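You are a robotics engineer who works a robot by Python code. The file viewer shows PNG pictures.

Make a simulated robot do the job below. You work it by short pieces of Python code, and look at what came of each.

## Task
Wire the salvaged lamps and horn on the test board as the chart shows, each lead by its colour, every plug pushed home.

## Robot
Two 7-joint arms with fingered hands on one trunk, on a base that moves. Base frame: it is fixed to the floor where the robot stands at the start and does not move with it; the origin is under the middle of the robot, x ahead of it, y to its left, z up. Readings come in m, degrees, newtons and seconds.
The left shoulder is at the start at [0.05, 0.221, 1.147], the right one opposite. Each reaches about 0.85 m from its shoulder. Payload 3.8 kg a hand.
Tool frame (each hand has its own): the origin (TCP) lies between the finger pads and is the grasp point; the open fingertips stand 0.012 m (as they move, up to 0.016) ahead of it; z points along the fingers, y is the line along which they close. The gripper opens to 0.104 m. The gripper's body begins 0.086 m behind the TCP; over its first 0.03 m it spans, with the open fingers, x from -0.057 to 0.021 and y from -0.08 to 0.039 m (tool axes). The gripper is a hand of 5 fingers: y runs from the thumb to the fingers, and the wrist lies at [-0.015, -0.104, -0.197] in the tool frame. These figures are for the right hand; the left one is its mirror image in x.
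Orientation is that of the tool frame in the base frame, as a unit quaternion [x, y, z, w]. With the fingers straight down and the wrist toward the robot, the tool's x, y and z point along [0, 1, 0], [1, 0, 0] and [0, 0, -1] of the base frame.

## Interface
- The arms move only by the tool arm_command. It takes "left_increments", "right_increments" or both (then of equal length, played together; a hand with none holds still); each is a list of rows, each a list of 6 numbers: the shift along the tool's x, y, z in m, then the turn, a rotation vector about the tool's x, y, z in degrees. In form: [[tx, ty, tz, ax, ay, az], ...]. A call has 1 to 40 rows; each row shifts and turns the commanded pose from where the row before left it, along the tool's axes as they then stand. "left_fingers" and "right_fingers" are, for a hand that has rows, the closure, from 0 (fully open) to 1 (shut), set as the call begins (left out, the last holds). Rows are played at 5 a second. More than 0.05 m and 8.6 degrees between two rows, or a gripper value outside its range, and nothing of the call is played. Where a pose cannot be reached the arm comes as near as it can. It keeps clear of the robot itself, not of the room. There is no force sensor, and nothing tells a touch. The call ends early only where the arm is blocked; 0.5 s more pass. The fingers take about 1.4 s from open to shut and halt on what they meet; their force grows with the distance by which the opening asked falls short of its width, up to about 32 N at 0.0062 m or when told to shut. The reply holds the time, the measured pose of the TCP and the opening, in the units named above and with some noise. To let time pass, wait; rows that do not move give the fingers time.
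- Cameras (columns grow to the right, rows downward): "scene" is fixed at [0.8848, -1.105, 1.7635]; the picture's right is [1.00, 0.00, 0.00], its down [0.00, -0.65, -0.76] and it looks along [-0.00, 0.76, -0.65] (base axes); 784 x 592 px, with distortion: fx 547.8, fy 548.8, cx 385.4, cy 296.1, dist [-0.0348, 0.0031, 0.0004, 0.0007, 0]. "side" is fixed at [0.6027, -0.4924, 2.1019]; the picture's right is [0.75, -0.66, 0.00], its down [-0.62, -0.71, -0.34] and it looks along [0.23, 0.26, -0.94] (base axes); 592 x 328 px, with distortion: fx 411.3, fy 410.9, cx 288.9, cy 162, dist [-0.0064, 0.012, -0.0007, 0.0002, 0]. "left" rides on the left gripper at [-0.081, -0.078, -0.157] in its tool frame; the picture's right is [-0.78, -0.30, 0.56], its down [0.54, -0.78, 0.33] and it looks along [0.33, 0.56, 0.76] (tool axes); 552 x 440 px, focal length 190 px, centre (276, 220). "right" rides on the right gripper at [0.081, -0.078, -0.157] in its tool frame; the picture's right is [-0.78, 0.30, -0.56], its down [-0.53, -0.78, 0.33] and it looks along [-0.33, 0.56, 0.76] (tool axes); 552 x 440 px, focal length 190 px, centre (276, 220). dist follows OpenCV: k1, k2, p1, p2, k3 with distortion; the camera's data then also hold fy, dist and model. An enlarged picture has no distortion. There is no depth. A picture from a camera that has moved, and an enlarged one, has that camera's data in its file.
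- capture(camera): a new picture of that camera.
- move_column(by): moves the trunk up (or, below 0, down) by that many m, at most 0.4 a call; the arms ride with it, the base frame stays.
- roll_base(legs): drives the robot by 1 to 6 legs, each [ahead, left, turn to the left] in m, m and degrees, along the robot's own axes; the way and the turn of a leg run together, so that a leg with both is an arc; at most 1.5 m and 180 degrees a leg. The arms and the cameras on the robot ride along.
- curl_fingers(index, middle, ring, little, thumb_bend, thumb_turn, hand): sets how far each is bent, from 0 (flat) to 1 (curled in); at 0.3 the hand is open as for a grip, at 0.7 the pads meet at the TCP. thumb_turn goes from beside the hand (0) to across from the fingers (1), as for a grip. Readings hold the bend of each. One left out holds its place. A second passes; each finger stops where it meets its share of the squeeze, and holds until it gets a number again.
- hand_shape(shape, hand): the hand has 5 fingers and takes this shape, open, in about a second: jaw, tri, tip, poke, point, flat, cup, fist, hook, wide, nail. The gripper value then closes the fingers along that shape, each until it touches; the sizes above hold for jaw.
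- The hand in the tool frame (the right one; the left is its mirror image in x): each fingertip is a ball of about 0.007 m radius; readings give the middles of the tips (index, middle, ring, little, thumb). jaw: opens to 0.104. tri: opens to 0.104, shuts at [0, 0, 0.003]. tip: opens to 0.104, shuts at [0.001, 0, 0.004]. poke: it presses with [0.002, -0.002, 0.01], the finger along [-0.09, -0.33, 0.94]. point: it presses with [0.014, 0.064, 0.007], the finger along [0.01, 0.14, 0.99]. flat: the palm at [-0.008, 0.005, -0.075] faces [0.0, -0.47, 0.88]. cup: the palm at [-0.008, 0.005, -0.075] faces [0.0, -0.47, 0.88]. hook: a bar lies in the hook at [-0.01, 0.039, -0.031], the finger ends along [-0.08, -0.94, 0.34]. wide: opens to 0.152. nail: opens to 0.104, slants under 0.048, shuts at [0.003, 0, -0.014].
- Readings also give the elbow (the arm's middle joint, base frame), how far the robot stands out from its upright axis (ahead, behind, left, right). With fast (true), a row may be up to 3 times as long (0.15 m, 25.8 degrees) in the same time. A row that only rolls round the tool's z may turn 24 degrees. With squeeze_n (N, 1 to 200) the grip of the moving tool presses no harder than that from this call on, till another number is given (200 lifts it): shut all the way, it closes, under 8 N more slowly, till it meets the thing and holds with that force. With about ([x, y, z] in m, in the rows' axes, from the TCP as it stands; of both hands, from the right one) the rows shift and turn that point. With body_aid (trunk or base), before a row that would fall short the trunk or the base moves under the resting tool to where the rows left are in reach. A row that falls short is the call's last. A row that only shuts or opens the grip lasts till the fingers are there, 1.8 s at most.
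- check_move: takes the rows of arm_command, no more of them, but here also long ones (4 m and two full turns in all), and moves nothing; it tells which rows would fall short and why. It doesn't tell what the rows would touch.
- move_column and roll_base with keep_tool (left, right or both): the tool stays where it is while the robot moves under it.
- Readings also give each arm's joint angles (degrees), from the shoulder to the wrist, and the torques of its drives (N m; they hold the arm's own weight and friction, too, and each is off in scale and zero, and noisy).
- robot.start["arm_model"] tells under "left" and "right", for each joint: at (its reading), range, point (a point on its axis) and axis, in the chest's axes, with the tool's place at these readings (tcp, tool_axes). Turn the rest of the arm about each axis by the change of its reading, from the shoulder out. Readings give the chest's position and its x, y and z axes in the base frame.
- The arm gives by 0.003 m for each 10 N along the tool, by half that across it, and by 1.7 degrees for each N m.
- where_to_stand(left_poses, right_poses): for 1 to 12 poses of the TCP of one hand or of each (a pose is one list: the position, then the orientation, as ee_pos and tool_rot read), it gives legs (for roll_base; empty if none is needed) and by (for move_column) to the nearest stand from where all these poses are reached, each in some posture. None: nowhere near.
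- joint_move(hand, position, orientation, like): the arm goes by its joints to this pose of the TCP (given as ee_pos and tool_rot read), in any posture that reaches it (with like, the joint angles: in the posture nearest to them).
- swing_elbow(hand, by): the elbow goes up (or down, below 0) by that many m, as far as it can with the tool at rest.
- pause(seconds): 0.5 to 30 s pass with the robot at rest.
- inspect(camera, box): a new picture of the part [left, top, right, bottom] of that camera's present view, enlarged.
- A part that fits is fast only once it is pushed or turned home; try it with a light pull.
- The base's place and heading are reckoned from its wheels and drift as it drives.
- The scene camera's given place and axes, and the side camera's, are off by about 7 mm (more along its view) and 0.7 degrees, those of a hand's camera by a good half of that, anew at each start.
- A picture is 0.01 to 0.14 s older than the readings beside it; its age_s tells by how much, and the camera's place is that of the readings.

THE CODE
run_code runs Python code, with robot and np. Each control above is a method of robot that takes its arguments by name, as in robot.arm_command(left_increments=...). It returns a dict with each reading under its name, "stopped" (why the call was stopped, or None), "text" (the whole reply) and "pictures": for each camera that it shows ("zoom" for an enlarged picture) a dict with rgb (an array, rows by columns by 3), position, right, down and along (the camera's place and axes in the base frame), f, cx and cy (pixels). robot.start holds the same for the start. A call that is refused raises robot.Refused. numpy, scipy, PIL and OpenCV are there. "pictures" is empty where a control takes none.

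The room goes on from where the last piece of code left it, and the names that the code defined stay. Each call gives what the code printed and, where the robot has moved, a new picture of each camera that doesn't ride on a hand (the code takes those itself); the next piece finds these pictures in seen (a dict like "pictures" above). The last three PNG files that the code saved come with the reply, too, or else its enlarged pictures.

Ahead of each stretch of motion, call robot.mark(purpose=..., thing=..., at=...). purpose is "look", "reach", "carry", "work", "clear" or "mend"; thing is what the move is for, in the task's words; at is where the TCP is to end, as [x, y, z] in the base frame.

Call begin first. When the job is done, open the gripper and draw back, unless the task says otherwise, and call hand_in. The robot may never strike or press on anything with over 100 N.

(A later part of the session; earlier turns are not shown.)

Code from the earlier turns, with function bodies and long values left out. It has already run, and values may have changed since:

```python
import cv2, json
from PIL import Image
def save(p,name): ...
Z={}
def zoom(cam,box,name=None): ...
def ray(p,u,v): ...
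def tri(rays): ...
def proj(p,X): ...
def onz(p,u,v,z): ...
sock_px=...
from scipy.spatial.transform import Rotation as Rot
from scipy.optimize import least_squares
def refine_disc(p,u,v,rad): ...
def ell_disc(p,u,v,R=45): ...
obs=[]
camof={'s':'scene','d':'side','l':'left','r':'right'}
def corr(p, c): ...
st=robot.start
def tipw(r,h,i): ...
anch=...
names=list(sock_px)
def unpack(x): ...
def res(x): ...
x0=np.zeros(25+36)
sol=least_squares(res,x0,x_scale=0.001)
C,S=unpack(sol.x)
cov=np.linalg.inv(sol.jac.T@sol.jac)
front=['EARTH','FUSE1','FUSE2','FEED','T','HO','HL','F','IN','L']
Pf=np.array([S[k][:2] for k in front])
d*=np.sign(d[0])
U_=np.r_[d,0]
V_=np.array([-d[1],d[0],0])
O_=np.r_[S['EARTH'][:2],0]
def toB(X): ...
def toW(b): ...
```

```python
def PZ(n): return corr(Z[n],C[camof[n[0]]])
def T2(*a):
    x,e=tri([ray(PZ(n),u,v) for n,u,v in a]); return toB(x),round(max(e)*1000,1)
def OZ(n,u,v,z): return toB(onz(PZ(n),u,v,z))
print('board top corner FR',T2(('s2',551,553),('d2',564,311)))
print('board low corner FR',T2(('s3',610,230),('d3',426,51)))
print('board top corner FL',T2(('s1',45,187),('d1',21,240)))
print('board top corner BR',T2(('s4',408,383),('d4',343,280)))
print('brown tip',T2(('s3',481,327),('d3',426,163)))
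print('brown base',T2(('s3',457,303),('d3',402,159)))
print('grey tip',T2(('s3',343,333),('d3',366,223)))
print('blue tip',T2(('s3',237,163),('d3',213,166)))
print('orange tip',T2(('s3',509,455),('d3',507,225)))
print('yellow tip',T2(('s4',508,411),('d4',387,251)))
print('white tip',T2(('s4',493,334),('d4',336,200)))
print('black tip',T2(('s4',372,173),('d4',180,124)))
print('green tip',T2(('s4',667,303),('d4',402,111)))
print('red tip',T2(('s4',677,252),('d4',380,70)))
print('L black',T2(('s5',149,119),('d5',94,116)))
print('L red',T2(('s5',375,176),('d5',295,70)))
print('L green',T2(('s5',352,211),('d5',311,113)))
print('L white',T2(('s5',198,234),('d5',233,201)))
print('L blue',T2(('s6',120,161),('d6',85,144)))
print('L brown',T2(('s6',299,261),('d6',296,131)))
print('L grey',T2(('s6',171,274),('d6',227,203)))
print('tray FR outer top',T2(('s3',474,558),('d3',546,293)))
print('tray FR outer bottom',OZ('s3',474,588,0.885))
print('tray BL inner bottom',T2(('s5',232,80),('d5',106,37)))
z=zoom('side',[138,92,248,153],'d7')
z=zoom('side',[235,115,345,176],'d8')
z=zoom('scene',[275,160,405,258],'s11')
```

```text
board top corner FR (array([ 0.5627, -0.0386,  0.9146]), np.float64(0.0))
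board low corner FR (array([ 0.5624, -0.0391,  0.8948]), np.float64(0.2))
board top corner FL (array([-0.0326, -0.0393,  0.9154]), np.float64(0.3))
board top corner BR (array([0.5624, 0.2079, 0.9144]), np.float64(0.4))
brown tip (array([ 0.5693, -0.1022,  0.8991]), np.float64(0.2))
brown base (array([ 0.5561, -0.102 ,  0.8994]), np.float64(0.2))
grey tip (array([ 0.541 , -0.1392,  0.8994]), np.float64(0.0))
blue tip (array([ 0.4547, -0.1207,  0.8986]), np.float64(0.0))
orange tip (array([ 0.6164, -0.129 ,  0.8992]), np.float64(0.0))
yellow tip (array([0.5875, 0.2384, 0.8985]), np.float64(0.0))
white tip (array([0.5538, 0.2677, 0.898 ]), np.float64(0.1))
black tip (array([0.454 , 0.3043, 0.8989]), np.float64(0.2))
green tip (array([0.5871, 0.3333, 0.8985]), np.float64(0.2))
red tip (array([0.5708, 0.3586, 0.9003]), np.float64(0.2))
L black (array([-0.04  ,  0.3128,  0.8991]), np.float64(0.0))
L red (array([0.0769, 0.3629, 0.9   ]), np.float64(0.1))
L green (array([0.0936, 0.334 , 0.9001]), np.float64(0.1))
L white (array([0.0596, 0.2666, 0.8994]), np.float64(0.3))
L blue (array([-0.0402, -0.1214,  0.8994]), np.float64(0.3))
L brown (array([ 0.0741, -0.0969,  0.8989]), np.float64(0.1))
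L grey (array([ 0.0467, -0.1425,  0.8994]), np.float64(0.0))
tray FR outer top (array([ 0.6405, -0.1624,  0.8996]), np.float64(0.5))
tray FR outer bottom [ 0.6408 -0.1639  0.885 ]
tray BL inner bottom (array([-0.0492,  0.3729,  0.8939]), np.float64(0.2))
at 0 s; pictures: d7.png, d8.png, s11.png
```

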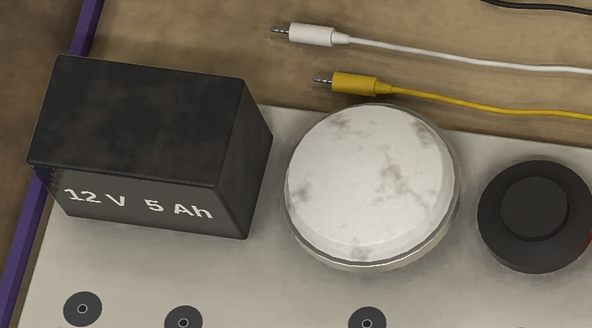

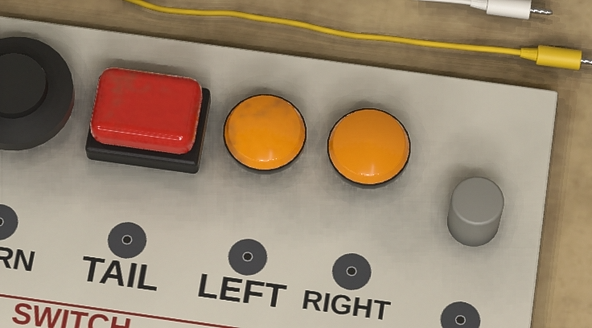

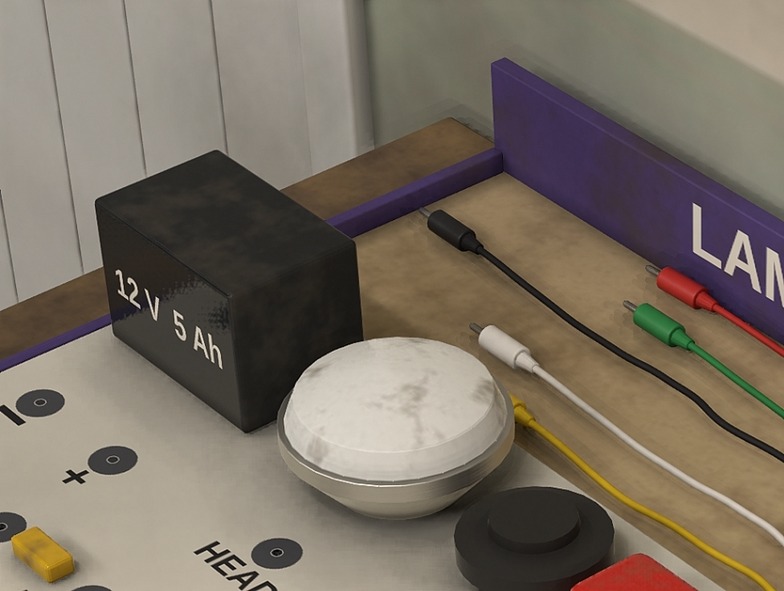

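```python
print('bat top FL',T2(('s11',96,201),('d7',27,161)))
print('bat top FR',T2(('s11',231,295),('d7',215,187)))
print('bat top BR',T2(('s11',355,240),('d7',244,79)))
print('bat top BL',T2(('s11',218,151),('d7',59,55)))
print('head top c',T2(('s11',397,398),('d7',367,181)))
print('head rim', OZ('d7',284,185,0.955),OZ('d7',462,190,0.955))
print('horn top c',T2(('s11',534,515),('d7',534,207)))
print('horn rim',OZ('d7',478,215,0.935))
print('tail top c',T2(('s5',378,514),('d8',146,104)), OZ('d8',90,140,0.945),OZ('d8',203,80,0.945))
print('ind R',T2(('s4',105,254),('d8',369,141)),OZ('d8',328,147,0.945))
print('ind L',OZ('d8',264,127,0.955))
print('flasher',T2(('s4',172,369),('d8',478,200)),OZ('d8',452,200,0.95))
print('fuse',T2(('s1',283,275),('d1',274,200)))
print('wall top L',OZ('s11',492,62,0.95),OZ('s11',492,62,0.96),OZ('s11',505,172,0.8925), OZ('s11',502,150,0.902))
Z['S0']=robot.inspect(camera='scene',box=[480,200,784,500])['pictures']['zoom']; Z['s12']=Z['S0']; save(Z['s12'],'s12.png')
z=zoom('side',[330,40,570,200],'d9')
z=zoom('side',[80,200,400,328],'d10')
ZT=0.8925; ZP=0.8993
# plug dims from side camera (orange front: along v; brown right: along u)
for lab,n,pts in [('brown','d3',[(426,163),(402,159),(354,153),(336,150)]),('grey','d3',[(366,223),(342,219),(295,212),(276,209)]),('blue','d3',[(213,166),(189,162),(142,156),(123,153)])]:
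    print(lab,[OZ(n,u,v,ZP) for u,v in pts])
print('dia',OZ('d3',502,175,ZP),OZ('d3',523,176,ZP))
```

```text
bat top FL (array([-0.0236,  0.1211,  0.9875]), np.float64(0.1))
bat top FR (array([0.0842, 0.1204, 0.9893]), np.float64(0.0))
bat top BR (array([0.0845, 0.1875, 0.99  ]), np.float64(0.1))
bat top BL (array([-0.0234,  0.1881,  0.9877]), np.float64(0.0))
head top c (array([0.158 , 0.151 , 0.9588]), np.float64(1.5))
head rim [0.1102 0.1417 0.955 ] [0.2111 0.1535 0.955 ]
horn top c (array([0.2523, 0.1523, 0.9482]), np.float64(0.2))
horn rim [0.2186 0.148  0.935 ]
tail top c (array([0.3294, 0.1508, 0.9468]), np.float64(0.4)) [0.3016 0.1253 0.945 ] [0.359  0.1715 0.945 ]
ind R (array([0.4578, 0.1471, 0.9458]), np.float64(0.5)) [0.4356 0.1409 0.945 ]
ind L [0.3987 0.1435 0.955 ]
flasher (array([0.523 , 0.1197, 0.9477]), np.float64(0.6)) [0.5088 0.1172 0.95  ]
fuse (array([0.1052, 0.001 , 0.9245]), np.float64(0.9))
wall top L [-0.0606  0.3778  0.95  ] [-0.0459  0.3667  0.96  ] [-0.0499  0.3748  0.8925] [-0.0552  0.3775  0.902 ]
brown [array([ 0.5693, -0.1021,  0.8993]), array([ 0.5561, -0.1018,  0.8993]), array([ 0.5298, -0.1024,  0.8993]), array([ 0.5199, -0.1022,  0.8993])]
grey [array([ 0.541 , -0.1392,  0.8993]), array([ 0.5279, -0.139 ,  0.8993]), array([ 0.5023, -0.139 ,  0.8993]), array([ 0.4919, -0.1389,  0.8993])]
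blue [array([ 0.4547, -0.1208,  0.8993]), array([ 0.4415, -0.1206,  0.8993]), array([ 0.4156, -0.1211,  0.8993]), array([ 0.4051, -0.121 ,  0.8993])]
dia [ 0.611  -0.1025  0.8993] [ 0.6223 -0.1014  0.8993]
at 0 s; pictures: s12.png, d9.png, d10.png
```

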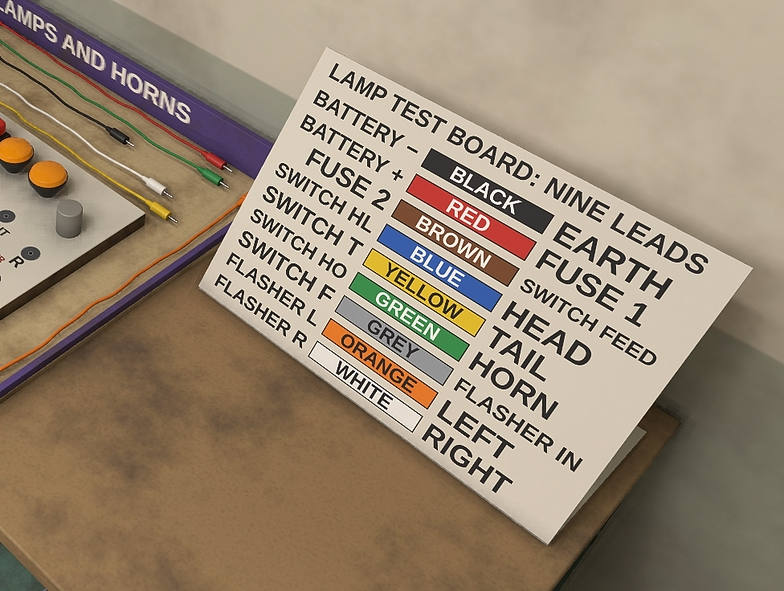

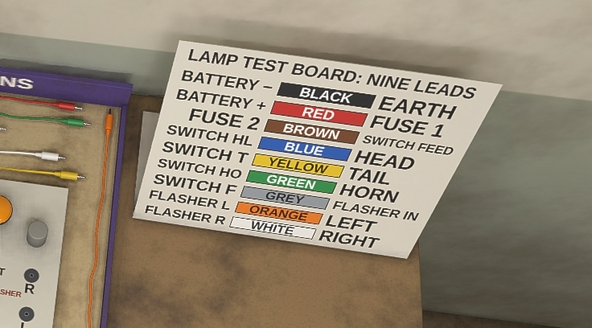

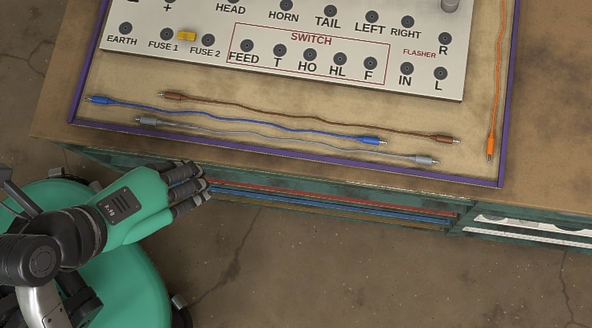

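```python
print('chart TL',T2(('s12',327,47),('d9',179,40)))
print('chart BL',T2(('s12',198,288),('d9',133,216)))
print('chart TR',T2(('s12',753,268),('d9',503,84)))
print('table FL',OZ('d10',29,136,0.885),'table front',OZ('d10',400,199,0.885), OZ('d10',580,218,0.885))
print('table BL',OZ('s11',455,117,0.885))
print('wall top R',OZ('d4',512,6,0.955),OZ('d4',494,62,0.90))
print('orange back tip',OZ('d4',452,69,ZP),OZ('d4',450,86,ZP),OZ('d4',447,127,ZP))
print('yellow L',OZ('d5',276,251,ZP),OZ('d5',295,253,ZP),OZ('d5',338,258,ZP))
# base outline from scene
for z_ in (0.2,0.25,0.3):
    print(z_,[onz(PZ('s8'),u,v,z_)[:2] for u,v in [(410,130),(385,250),(330,340),(240,375),(120,335),(53,245),(330,82)]])
print('wheel R',onz(PZ('s8'),295,385,0.1),onz(PZ('s8'),362,338,0.12),onz(PZ('s8'),417,150,0.12))
print('leg foot',toB(onz(PZ('s8'),490,258,0)),toB(onz(PZ('s8'),752,585,0)))
z=zoom('scene',[335,355,385,393],'s13')
im=Image.fromarray(z['rgb']); print(z['f'])
z=zoom('scene',[355,380,405,418],'s14')
z=zoom('side',[330,215,370,237],'d11')
```

```text
chart TL (array([0.6694, 0.336 , 1.1461]), np.float64(0.0))
chart BL (array([0.6674, 0.1883, 0.8849]), np.float64(1.9))
chart TR (array([1.0874, 0.3292, 1.1471]), np.float64(0.6))
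table FL [-0.1173 -0.1925  0.885 ] table front [ 0.4864 -0.2026  0.885 ] [ 0.766 -0.19   0.885]
table BL [-0.1223  0.3979  0.885 ]
wall top R [0.6402 0.3812 0.955 ] [0.6398 0.3748 0.9   ]
orange back tip [0.6147 0.3666 0.8993] [0.6146 0.3546 0.8993] [0.6153 0.3261 0.8993]
yellow L [0.0934 0.2372 0.8993] [0.1052 0.2376 0.8993] [0.1317 0.2381 0.8993]
0.2 [array([0.2075, 0.1948]), array([ 0.2279, -0.0487]), array([ 0.1871, -0.204 ]), array([ 0.0731, -0.2585]), array([-0.129 , -0.1937]), array([-0.3045, -0.0355]), array([0.0346, 0.3078])]
0.25 [array([0.2291, 0.1533]), array([ 0.2489, -0.0825]), array([ 0.2094, -0.2328]), array([ 0.099 , -0.2856]), array([-0.0966, -0.2229]), array([-0.2665, -0.0697]), array([0.0617, 0.2627])]
0.3 [array([0.2508, 0.1117]), array([ 0.2699, -0.1163]), array([ 0.2317, -0.2616]), array([ 0.1249, -0.3127]), array([-0.0642, -0.2521]), array([-0.2285, -0.1039]), array([0.0889, 0.2175])]
wheel R [ 0.1114 -0.2212  0.1   ] [ 0.2005 -0.1547  0.12  ] [0.1969 0.215  0.12  ]
leg foot [-0.1118 -0.1836  0.    ] [ 0.6107 -0.1722  0.    ]
8327.4
at 0 s; pictures: s13.png, s14.png, d11.png
```

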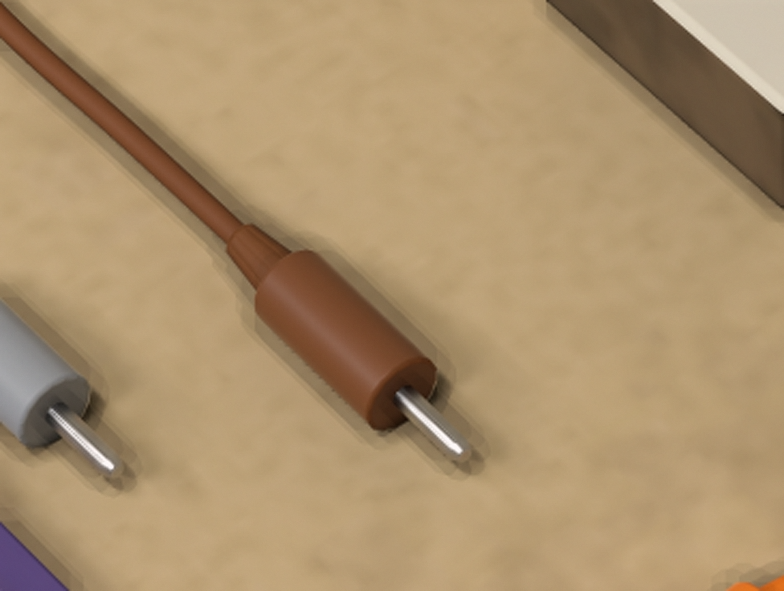

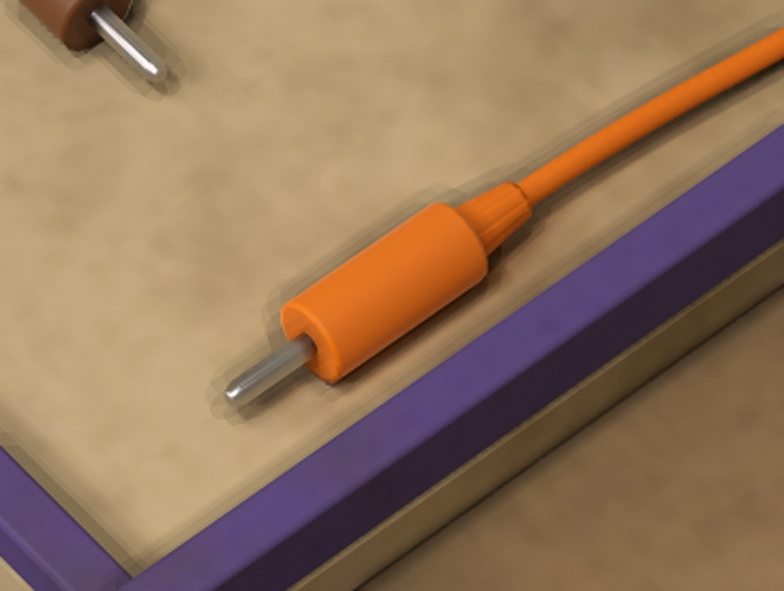

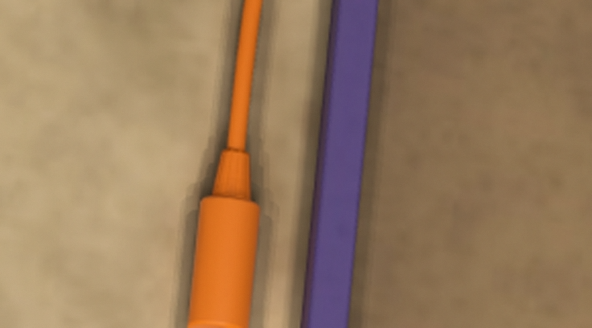

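```python
for dy in (0.2,0.3,0.35,0.4,0.45,0.5):
    r=robot.check_move(right_increments=[[0,dy,0.2,0,0,0]])
    print(dy,r['text']); 
print({k:v for k,v in r.items() if k!='text'})
for x in (0.7,0.8,0.9,1.0):
    r=robot.where_to_stand(right_poses=[[x,-0.22,0.9,0.707,0.707,0,0]]); print(x,r['text'])
```

```text
0.2 every row is in reach
right fingertips at the last pose, as now bent (base frame): [[0.708, -0.204, 0.903], [0.709, -0.221, 0.902], [0.709, -0.238, 0.906], [0.707, -0.253, 0.925], [0.591, -0.21, 0.904]]
0.3 every row is in reach
right fingertips at the last pose, as now bent (base frame): [[0.808, -0.204, 0.903], [0.809, -0.221, 0.902], [0.809, -0.238, 0.906], [0.807, -0.253, 0.925], [0.691, -0.21, 0.904]]
0.35 right hand would fall short: row 1 (row 1: joint 7 at its end (1 is at the shoulder); short by 0.027 m and 0.0 degrees; the last pose is in reach with the trunk moved by -0.1 m; with body_aid the robot looks for a place from which the rows are in reach)
right fingertips at the last pose, as now bent (base frame): [[0.858, -0.204, 0.903], [0.859, -0.221, 0.902], [0.859, -0.238, 0.906], [0.857, -0.253, 0.925], [0.741, -0.21, 0.904]]
0.4 right hand would fall short: row 1 (row 1: joint 7 at its end (1 is at the shoulder); short by 0.082 m and 0.0 degrees; no clear posture reaches the last pose from here; it does with the base 0.1 m ahead and 0.0 to the left and the trunk moved by -0.15; with body_aid the robot looks for a place from which the rows are in reach)
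right fingertips at the last pose, as now bent (base frame): [[0.908, -0.204, 0.903], [0.909, -0.221, 0.902], [0.909, -0.238, 0.906], [0.907, -0.253, 0.925], [0.791, -0.21, 0.904]]
0.45 right hand would fall short: row 1 (row 1: joint 7 at its end (1 is at the shoulder); short by 0.135 m and 0.0 degrees; no clear posture reaches the last pose from here; it does with the base 0.2 m ahead and 0.0 to the left; with body_aid the robot looks for a place from which the rows are in reach)
right fingertips at the last pose, as now bent (base frame): [[0.958, -0.204, 0.903], [0.959, -0.221, 0.902], [0.959, -0.238, 0.906], [0.957, -0.253, 0.925], [0.841, -0.21, 0.904]]
0.5 right hand would fall short: row 1 (row 1: joint 7 at its end (1 is at the shoulder); short by 0.186 m and 0.0 degrees; no clear posture reaches the last pose from here; it does with the base 0.2 m ahead and 0.0 to the left and the trunk moved by -0.15; with body_aid the robot looks for a place from which the rows are in reach)
right fingertips at the last pose, as now bent (base frame): [[1.008, -0.204, 0.903], [1.009, -0.221, 0.902], [1.009, -0.238, 0.906], [1.007, -0.253, 0.925], [0.891, -0.21, 0.904]]
{'stopped': None, 'right hand would fall short': 'row 1 (row 1: joint 7 at its end (1 is at the shoulder); short by 0.186 m and 0.0 degrees; no clear posture reaches the last pose from here; it does with the base 0.2 m ahead and 0.0 to the left and the trunk moved by -0.15; with body_aid the robot looks for a place from which the rows are in reach)', 'right fingertips at the last pose, as now bent (base frame)': [[1.008, -0.204, 0.903], [1.009, -0.221, 0.902], [1.009, -0.238, 0.906], [1.007, -0.253, 0.925], [0.891, -0.21, 0.904]], 'pictures': {}}
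0.7 legs: []
by: -0.2
0.8 legs: [[0.075, -0.15, 0.0], [0.0, 0.0, 15.0]]
by: -0.1
0.9 legs: [[0.15, -0.225, 0.0], [0.0, 0.0, 30.0]]
by: -0.1
1.0 legs: [[0.3, -0.375, 0.0], [0.0, 0.0, 30.0]]
by: -0.1
at 0 s; pictures: scene, side
```

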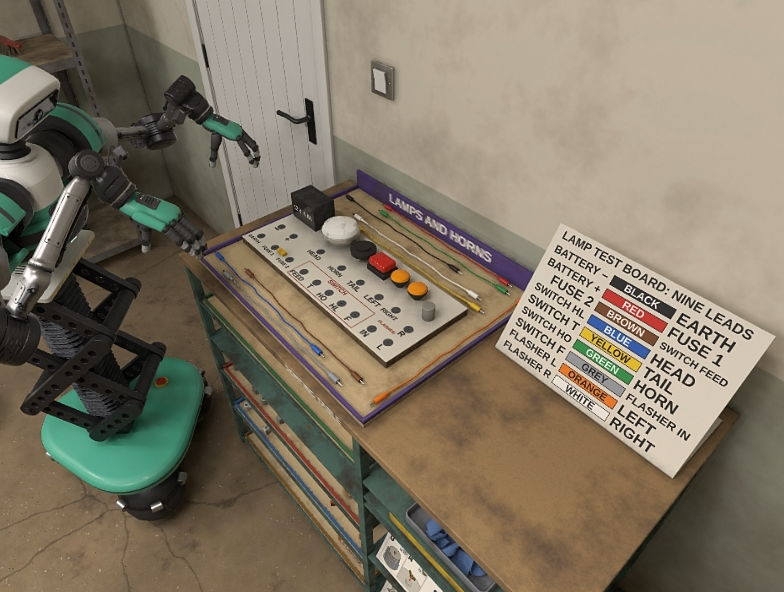

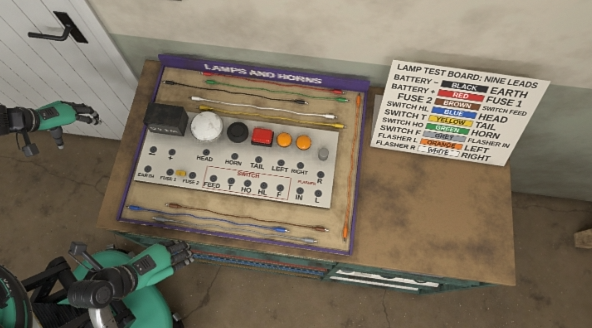

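```python
robot.mark(purpose='reach',thing='plug of the first lead (shape the hand for a pinch)',at=[0.45,-0.21,1.106])
r=robot.hand_shape(shape='tip',hand='right'); print(r['text'])
z=zoom('scene',[110,190,240,288],'s15')
z=zoom('side',[120,225,220,280],'d12')
z=zoom('right',[200,150,400,350],'r3')
```

```text
clock: 0.9
left_ee_pos: [0.4696, 0.25, 1.0514]
left_tool_rot: [0.706, 0.708, -0.001, 0.001]
left_opening: 0.1037
left_shape: jaw
left_bend: [0.3, 0.3, 0.3, 0.3, 0.3, 0.97]
left_fingertips: [[-0.0056, 0.0578, 0.003], [0.0112, 0.0586, 0.0037], [0.0279, 0.0601, -0.0009], [0.0427, 0.0571, -0.0187], [0.0002, -0.06, 0.0019]]
left_joint angles: [54.2, 57.6, -20.4, 126.6, 58.6, -101.7, 41.9]
left_joint torques: [13.43, 4.73, 5.99, 2.66, -0.63, 0.65, -0.14]
left_elbow: [0.1885, 0.4603, 1.0511]
right_ee_pos: [0.4504, -0.2109, 1.1063]
right_tool_rot: [0.707, 0.707, 0.0, 0.0]
right_opening: 0.1033
right_shape: tip
right_bend: [0.31, 0.9, 0.92, 0.92, 0.3, 0.97]
right_fingertips: [[-0.0003, 0.058, 0.0026], [-0.0089, -0.002, -0.0427], [-0.0253, -0.0076, -0.05], [-0.0366, -0.009, -0.0554], [-0.0003, -0.0585, 0.0018]]
right_joint angles: [77.2, 57.7, -36.2, 126.4, -112.0, 105.9, -128.2]
right_joint torques: [11.1, 1.7, 6.05, -0.43, -0.6, -0.44, 0.04]
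right_elbow: [0.2163, -0.4582, 1.1071]
trunk travel left (down, up): [-0.225, 0.231]
robot x, y, heading: [-0.0032, -0.0036, -0.1]
stands out: [0.545, 0.316, 0.542, 0.537]
chest position: [0.0108, -0.0002, 1.1527]
chest axes: [[0.99, 0.0, -0.141], [0.0, 1.0, 0.0], [0.141, 0.0, 0.99]]
at 1 s; pictures: scene, side, s15.png, d12.png, r3.png
```

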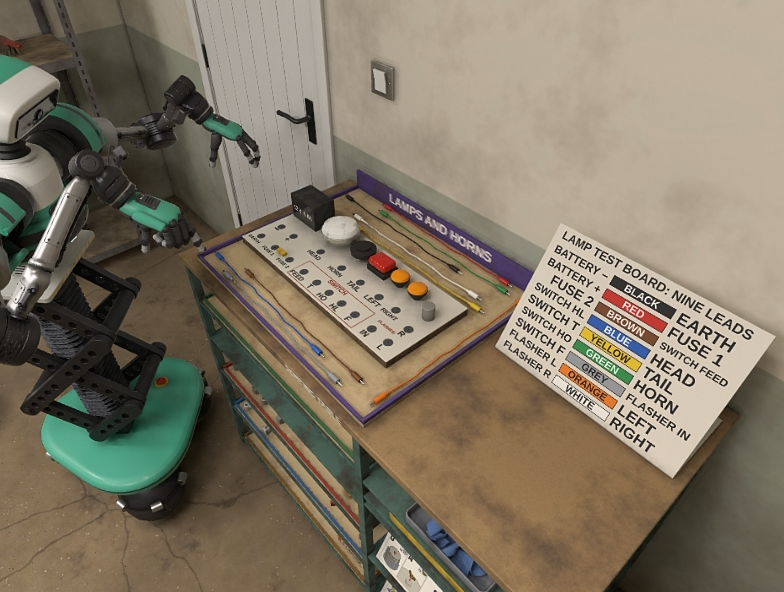

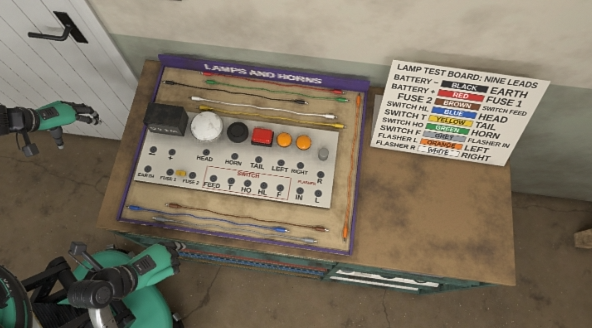

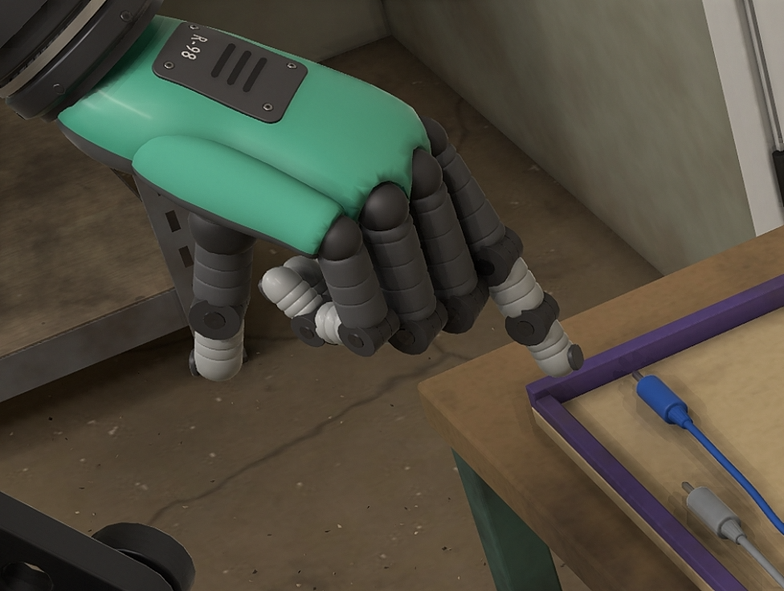

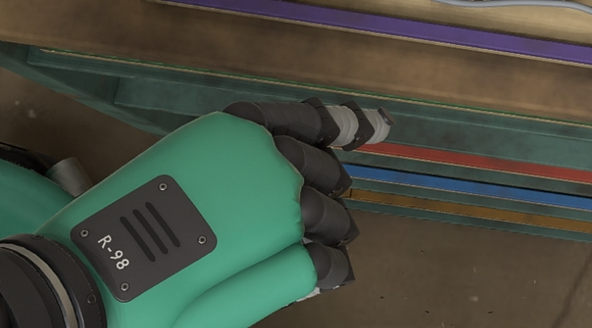

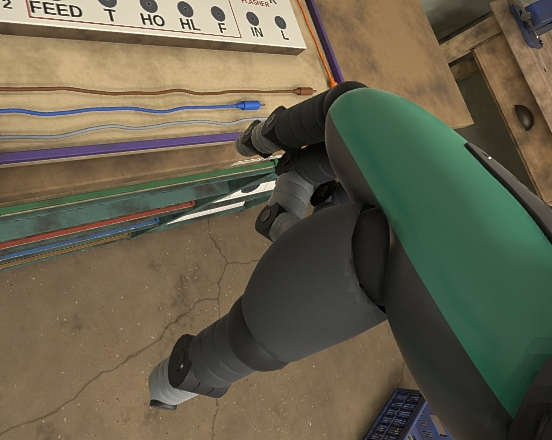

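```python
RD=r
def pose(r,h): return np.array(r[h+'_ee_pos']),Rot.from_quat(r[h+'_tool_rot']).as_matrix()
p,Rm=pose(r,'right')
def Tt(*a):
    x,e=tri([ray(PZ(n),u,v) for n,u,v in a]); return Rm.T@(x-p),round(max(e)*1000,1)
def onx(n,u,v,x):
    o,d=ray(PZ(n),u,v); o=Rm.T@(o-p); d=Rm.T@d; return o+d*(x-o[0])/d[0]
print('idx tip',Tt(('s15',556,358),('d12',376,126)))
print('idx DIP',Tt(('s15',533,320),('d12',356,124)))
print('idx PIP',Tt(('s15',497,255),('d12',320,121)))
print('idx MCP',Tt(('s15',432,135),('d12',240,120)))
print('mid PIP',Tt(('s15',463,308),('d12',333,180)))
print('ring PIP',Tt(('s15',416,328),('d12',338,224)))
print('lit PIP',Tt(('s15',366,331),('d12',335,266)))
print('lit MCP',onx('s15',338,237,-0.047),'ring MCP',onx('s15',385,208,-0.026))
print('lit tip',onx('s15',280,287,-0.0366),'lit DIP',onx('s15',310,322,-0.039))
print('thumb IP',onx('s15',217,315,0.001),'thumb mcp',onx('s15',223,235,0.004))
# camera body of left hand
p,Rm=pose(r,'left')
print('left cam corners',[onx('s9',u,v,-0.085) for u,v in [(10,120),(50,65),(100,95),(80,148),(55,105)]])
print('left thumb',[onx('s9',u,v,-0.004) for u,v in [(261,393),(265,355),(272,293),(283,205),(283,245),(247,245)]])
print('left index',[onx('s9',u,v,-0.01) for u,v in [(497,372),(468,325),(415,235)]])
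print('left wrist',[onx('s9',u,v,0.015) for u,v in [(175,150),(262,70),(215,0),(100,100)]])
```

```text
idx tip (array([-0.0008,  0.0586,  0.0016]), np.float64(0.5))
idx DIP (array([ 0.0007,  0.0542, -0.0135]), np.float64(0.8))
idx PIP (array([ 0.0038,  0.047 , -0.0381]), np.float64(0.6))
idx MCP (array([ 0.0121,  0.0312, -0.0798]), np.float64(1.5))
mid PIP (array([-0.0152,  0.0375, -0.0297]), np.float64(0.4))
ring PIP (array([-0.0317,  0.0287, -0.0339]), np.float64(0.7))
lit PIP (array([-0.0464,  0.0196, -0.0436]), np.float64(1.2))
lit MCP [-0.047   0.0196 -0.0804] ring MCP [-0.026   0.0276 -0.0771]
lit tip [-0.0366 -0.0096 -0.054 ] lit DIP [-0.039  -0.0026 -0.0417]
thumb IP [ 0.001  -0.0538 -0.0161] thumb mcp [ 0.004  -0.0436 -0.0467]
left cam corners [array([-0.085 , -0.1063, -0.1648]), array([-0.085 , -0.0841, -0.1875]), array([-0.085 , -0.0671, -0.1749]), array([-0.085 , -0.0809, -0.1527]), array([-0.085 , -0.0864, -0.1709])]
left thumb [array([-0.004 , -0.059 ,  0.0007]), array([-0.004 , -0.053 , -0.0183]), array([-0.004 , -0.0433, -0.0486]), array([-0.004 , -0.0295, -0.0902]), array([-0.004 , -0.0335, -0.0714]), array([-0.004 , -0.0495, -0.0716])]
left index [array([-0.01  ,  0.0526, -0.0119]), array([-0.01  ,  0.0435, -0.0352]), array([-0.01  ,  0.0276, -0.0784])]
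left wrist [array([ 0.015 , -0.0779, -0.1075]), array([ 0.015 , -0.0317, -0.1433]), array([ 0.015 , -0.0451, -0.1741]), array([ 0.015 , -0.1052, -0.1306])]
at 1 s; pictures: none, as the robot has not moved
```

```python
import time
AM=robot.start['arm_model']
def _rot(ax,a):
    x,y,z=ax; c,s=np.cos(a),np.sin(a); t=1-c
    return np.array([[t*x*x+c,t*x*y-s*z,t*x*z+s*y],[t*x*y+s*z,t*y*y+c,t*y*z-s*x],[t*x*z-s*y,t*y*z+s*x,t*z*z+c]])
MD={}
for h in AM:
    m=AM[h]; ax=np.array(m['axis']); ax/=np.linalg.norm(ax,axis=1)[:,None]
    Rt=np.array(m['tool_axes']).T; u_,_,v_=np.linalg.svd(Rt)
    MD[h]=dict(at=np.array(m['at']),pt=np.array(m['point']),ax=ax,tcp=np.array(m['tcp']),R=u_@v_,rng=np.array(m['range']))
def fk(h,q):
    m=MD[h]; R=np.eye(3); t=np.zeros(3); P=[];A=[]
    for i in range(7):
        P.append(R@m['pt'][i]+t); A.append(R@m['ax'][i])
        Ri=_rot(m['ax'][i],np.radians(q[i]-m['at'][i])); t=t+R@(m['pt'][i]-Ri@m['pt'][i]); R=R@Ri
    return R@m['tcp']+t,R@m['R'],np.array(P),np.array(A)
def ik(h,p,R,q0,it=60,center=0.0):
    m=MD[h]; q=np.array(q0,float); lo,hi=m['rng'].T
    for k in range(it):
        pp,RR,P,A=fk(h,q); e=np.r_[p-pp,0.3*Rot.from_matrix(R@RR.T).as_rotvec()]
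        J=np.vstack([np.cross(A,pp-P).T,0.3*A.T])
        x=(q-(lo+hi)/2)/((hi-lo)/2); w=1/(1+ (4*x**6)/(1.02-x*x))
        Jw=J*w; Ji=Jw.T@np.linalg.inv(Jw@J.T+1e-5*np.eye(6)); dq=Ji@e
        if center and k<it-8: dq+=(np.eye(7)-Ji@J)@(-center*x**5)
        n=np.abs(dq).max(); 
        if n>0.3: dq*=0.3/n
        q=np.clip(q+np.degrees(dq),lo,hi)
        if np.linalg.norm(e)<1e-4 and (not center or k>=it-8): break
    pp,RR,P,A=fk(h,q)
    return q,np.linalg.norm(p-pp),np.degrees(Rot.from_matrix(R@RR.T).magnitude()),P
# tool orientation in the board frame (u,v,z): yaw about z, lean>0 = index side lower
R0B=np.array([[-1,0,0],[0,1,0],[0,0,-1.]]).T
def ori(h,yaw,lean,pitch=0):
    s=1 if h=='right' else -1
    return Rot.from_euler('z',yaw,degrees=True).as_matrix()@R0B@Rot.from_euler('x',-pitch,degrees=True).as_matrix()@Rot.from_euler('y',-s*lean,degrees=True).as_matrix()
print(ori('right',0,50), ori('right',0,0,20)[:,2])
def chest(ub,vb,dz=0,fwd=0.0108,pitch=8.1,yaw=0):
    Rz=Rot.from_euler('z',90+yaw,degrees=True).as_matrix()
    return np.array([ub,vb,1.1527+dz])+Rz@[fwd,0,0],Rz@Rot.from_euler('y',pitch,degrees=True).as_matrix()
def ikB(h,p,R,ch,q0,**k):
    c,Rc=ch; q,ep,er,P=ik(h,Rc.T@(np.array(p)-c),Rc.T@R,q0,**k); return q,ep,er,(Rc@P.T).T+c
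def interp(p0,R0,p1,R1,n):
    rv=Rot.from_matrix(R0.T@R1).as_rotvec()
    return [(np.array(p0)+(np.array(p1)-p0)*t,R0@Rot.from_rotvec(rv*t).as_matrix()) for t in np.linspace(0,1,n+1)[1:]]
def simpath(h,ch,wps,q0=None,n=8):
    q=MD[h]['at'].copy() if q0 is None else np.array(q0,float); c,Rc=ch
    pp,RR,_,_=fk(h,q); p=Rc@pp+c; R=Rc@RR
    for lab,p1,R1 in wps:
        worst=0
        for pi,Ri in interp(p,R,p1,R1,n):
            q,ep,er,P=ikB(h,pi,Ri,ch,q,it=20,center=0.1); worst=max(worst,ep+er*0.003)
        print(h,lab,q.round(0),'err %.3f worst %.3f'%(ep,worst),'elbow',P[3].round(2),'wrist',P[5].round(2))
        p,R=np.array(p1),R1
    return q
ch=chest(0.5,-0.48)
simpath('left',ch,[('pick grey',[0.515,-0.139,0.9],ori('left',0,-40)),('high',[0.4,0,1.42],ori('left',-60,50)),('ins F',[0.41,0,0.93],ori('left',-90,50)),('ins F60',[0.41,0,0.93],ori('left',-60,50)),('ins F30',[0.41,0,0.93],ori('left',-30,50)),('pick yel',[0.561,0.238,0.9],ori('left',0,-40)),('pick green',[0.561,0.334,0.9],ori('left',15,-40))])
simpath('right',ch,[('air',[0.4,0,1.0],ori('right',60,55)),('ins IN',[0.47,0,0.93],ori('right',90,55)),('ins IN60',[0.47,0,0.93],ori('right',60,55)),('ins HORN',[0.254,0.08,0.93],ori('right',90,55)),('pick or',[0.616,-0.103,0.9],ori('right',90,-40)),('pick brown',[0.1,-0.097,0.9],ori('right',0,-40))])
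```

```text
[[-0.6428  0.      0.766 ]
 [ 0.      1.      0.    ]
 [-0.766   0.     -0.6428]] [ 0.      0.342  -0.9397]
left pick grey [ 32.  51. -57. 144.  17. -65.  94.] err 0.025 worst 0.048 elbow [ 0.07 -0.33  0.97] wrist [ 0.37 -0.23  1.03]
left high [143.  32. -71.  86.  85. -91. -19.] err 0.000 worst 0.051 elbow [ 0.15 -0.25  1.34] wrist [ 0.38 -0.17  1.56]
left ins F [ 76.  68. -83. 134.  40. -33. -22.] err 0.000 worst 0.000 elbow [ 0.02 -0.3   1.1 ] wrist [ 0.31 -0.14  1.07]
left ins F60 [ 63.  50. -72. 136.  12. -74.   7.] err 0.000 worst 0.000 elbow [ 0.07 -0.25  1.03] wrist [ 0.39 -0.17  1.07]
left ins F30 [ 108.   27. -113.  124.   34.  -97.   55.] err 0.000 worst 0.000 elbow [ 0.17 -0.16  1.18] wrist [ 0.48 -0.16  1.07]
left pick yel [ 78.   9. -67.  48.  70. -38.  45.] err 0.000 worst 0.000 elbow [ 0.26 -0.15  1.06] wrist [0.42 0.13 1.04]
left pick green [  88.   -8. -102.   15.  102.  -25.   50.] err 0.041 worst 0.044 elbow [ 0.35 -0.15  1.09] wrist [0.45 0.16 1.03]
right air [ 132.   -0. -117.  113. -133.   70. -128.] err 0.000 worst 0.000 elbow [ 0.69 -0.18  1.3 ] wrist [ 0.41 -0.18  1.13]
right ins IN [  92.   42. -102.  128. -164.   46. -171.] err 0.001 worst 0.002 elbow [ 0.9  -0.2   1.12] wrist [ 0.57 -0.15  1.06]
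right ins IN60 [ 129.    5. -129.  122. -148.   70. -116.] err 0.000 worst 0.017 elbow [ 0.72 -0.17  1.28] wrist [ 0.48 -0.18  1.06]
right ins HORN [ 113.  -11. -121.   79. -150.   32. -145.] err 0.000 worst 0.000 elbow [ 0.64 -0.15  1.2 ] wrist [ 0.36 -0.07  1.06]
right pick or [ 130.   25. -147.   92. -164.  -70.  -78.] err 0.108 worst 0.148 elbow [ 0.83 -0.19  1.27] wrist [0.67 0.04 1.09]
right pick brown [  74.  -23.  -91.   70. -160.   64.  -60.] err 0.033 worst 0.071 elbow [ 0.58 -0.19  1.04] wrist [ 0.25 -0.18  1.03]
at 1 s; pictures: none, as the robot has not moved
```

```python
import re
def rows_to(p0,R0,p1,R1):
    return list(R0.T@(np.array(p1)-p0))+list(np.degrees(Rot.from_matrix(R0.T@R1).as_rotvec()))
pL,RL=pose(RD,'left')
t0=time.time()
for z_ in (0.6,0.75,0.9,1.3,1.5):
    out=[]
    for x_ in np.arange(0.55,0.87,0.02):
        r=robot.check_move(left_increments=[rows_to(pL,RL,[x_,0.21,z_],RL)])
        t=r['text']
        m=re.search(r'in reach with the trunk moved by (-?[\d.]+)',t)
        out.append('%.2f:%s'%(x_,'ok' if 'every row' in t else (m.group(1) if m else ('post' if 'other posture' in t else 'X'))))
        if out[-1].endswith('X'): break
    print(z_,' '.join(out))
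print(time.time()-t0)
```

```text
0.6 0.55:ok 0.57:ok 0.59:ok 0.61:ok 0.63:ok 0.65:ok 0.67:ok 0.69:-0.1 0.71:-0.1 0.73:-0.15 0.75:-0.15 0.77:-0.15 0.79:-0.2 0.81:-0.2 0.83:-0.2 0.85:-0.2
0.75 0.55:ok 0.57:ok 0.59:ok 0.61:ok 0.63:ok 0.65:ok 0.67:ok 0.69:ok 0.71:ok 0.73:ok 0.75:-0.1 0.77:-0.15 0.79:-0.15 0.81:-0.2 0.83:-0.15 0.85:-0.2
0.9 0.55:ok 0.57:ok 0.59:ok 0.61:ok 0.63:ok 0.65:ok 0.67:ok 0.69:ok 0.71:ok 0.73:ok 0.75:ok 0.77:ok 0.79:-0.05 0.81:-0.1 0.83:-0.15 0.85:X
1.3 0.55:ok 0.57:ok 0.59:ok 0.61:ok 0.63:ok 0.65:ok 0.67:ok 0.69:0.1 0.71:0.15 0.73:X
1.5 0.55:0.2 0.57:0.2 0.59:0.15 0.61:0.2 0.63:0.2 0.65:X
23.448188543319702
at 1 s; pictures: scene, side
```

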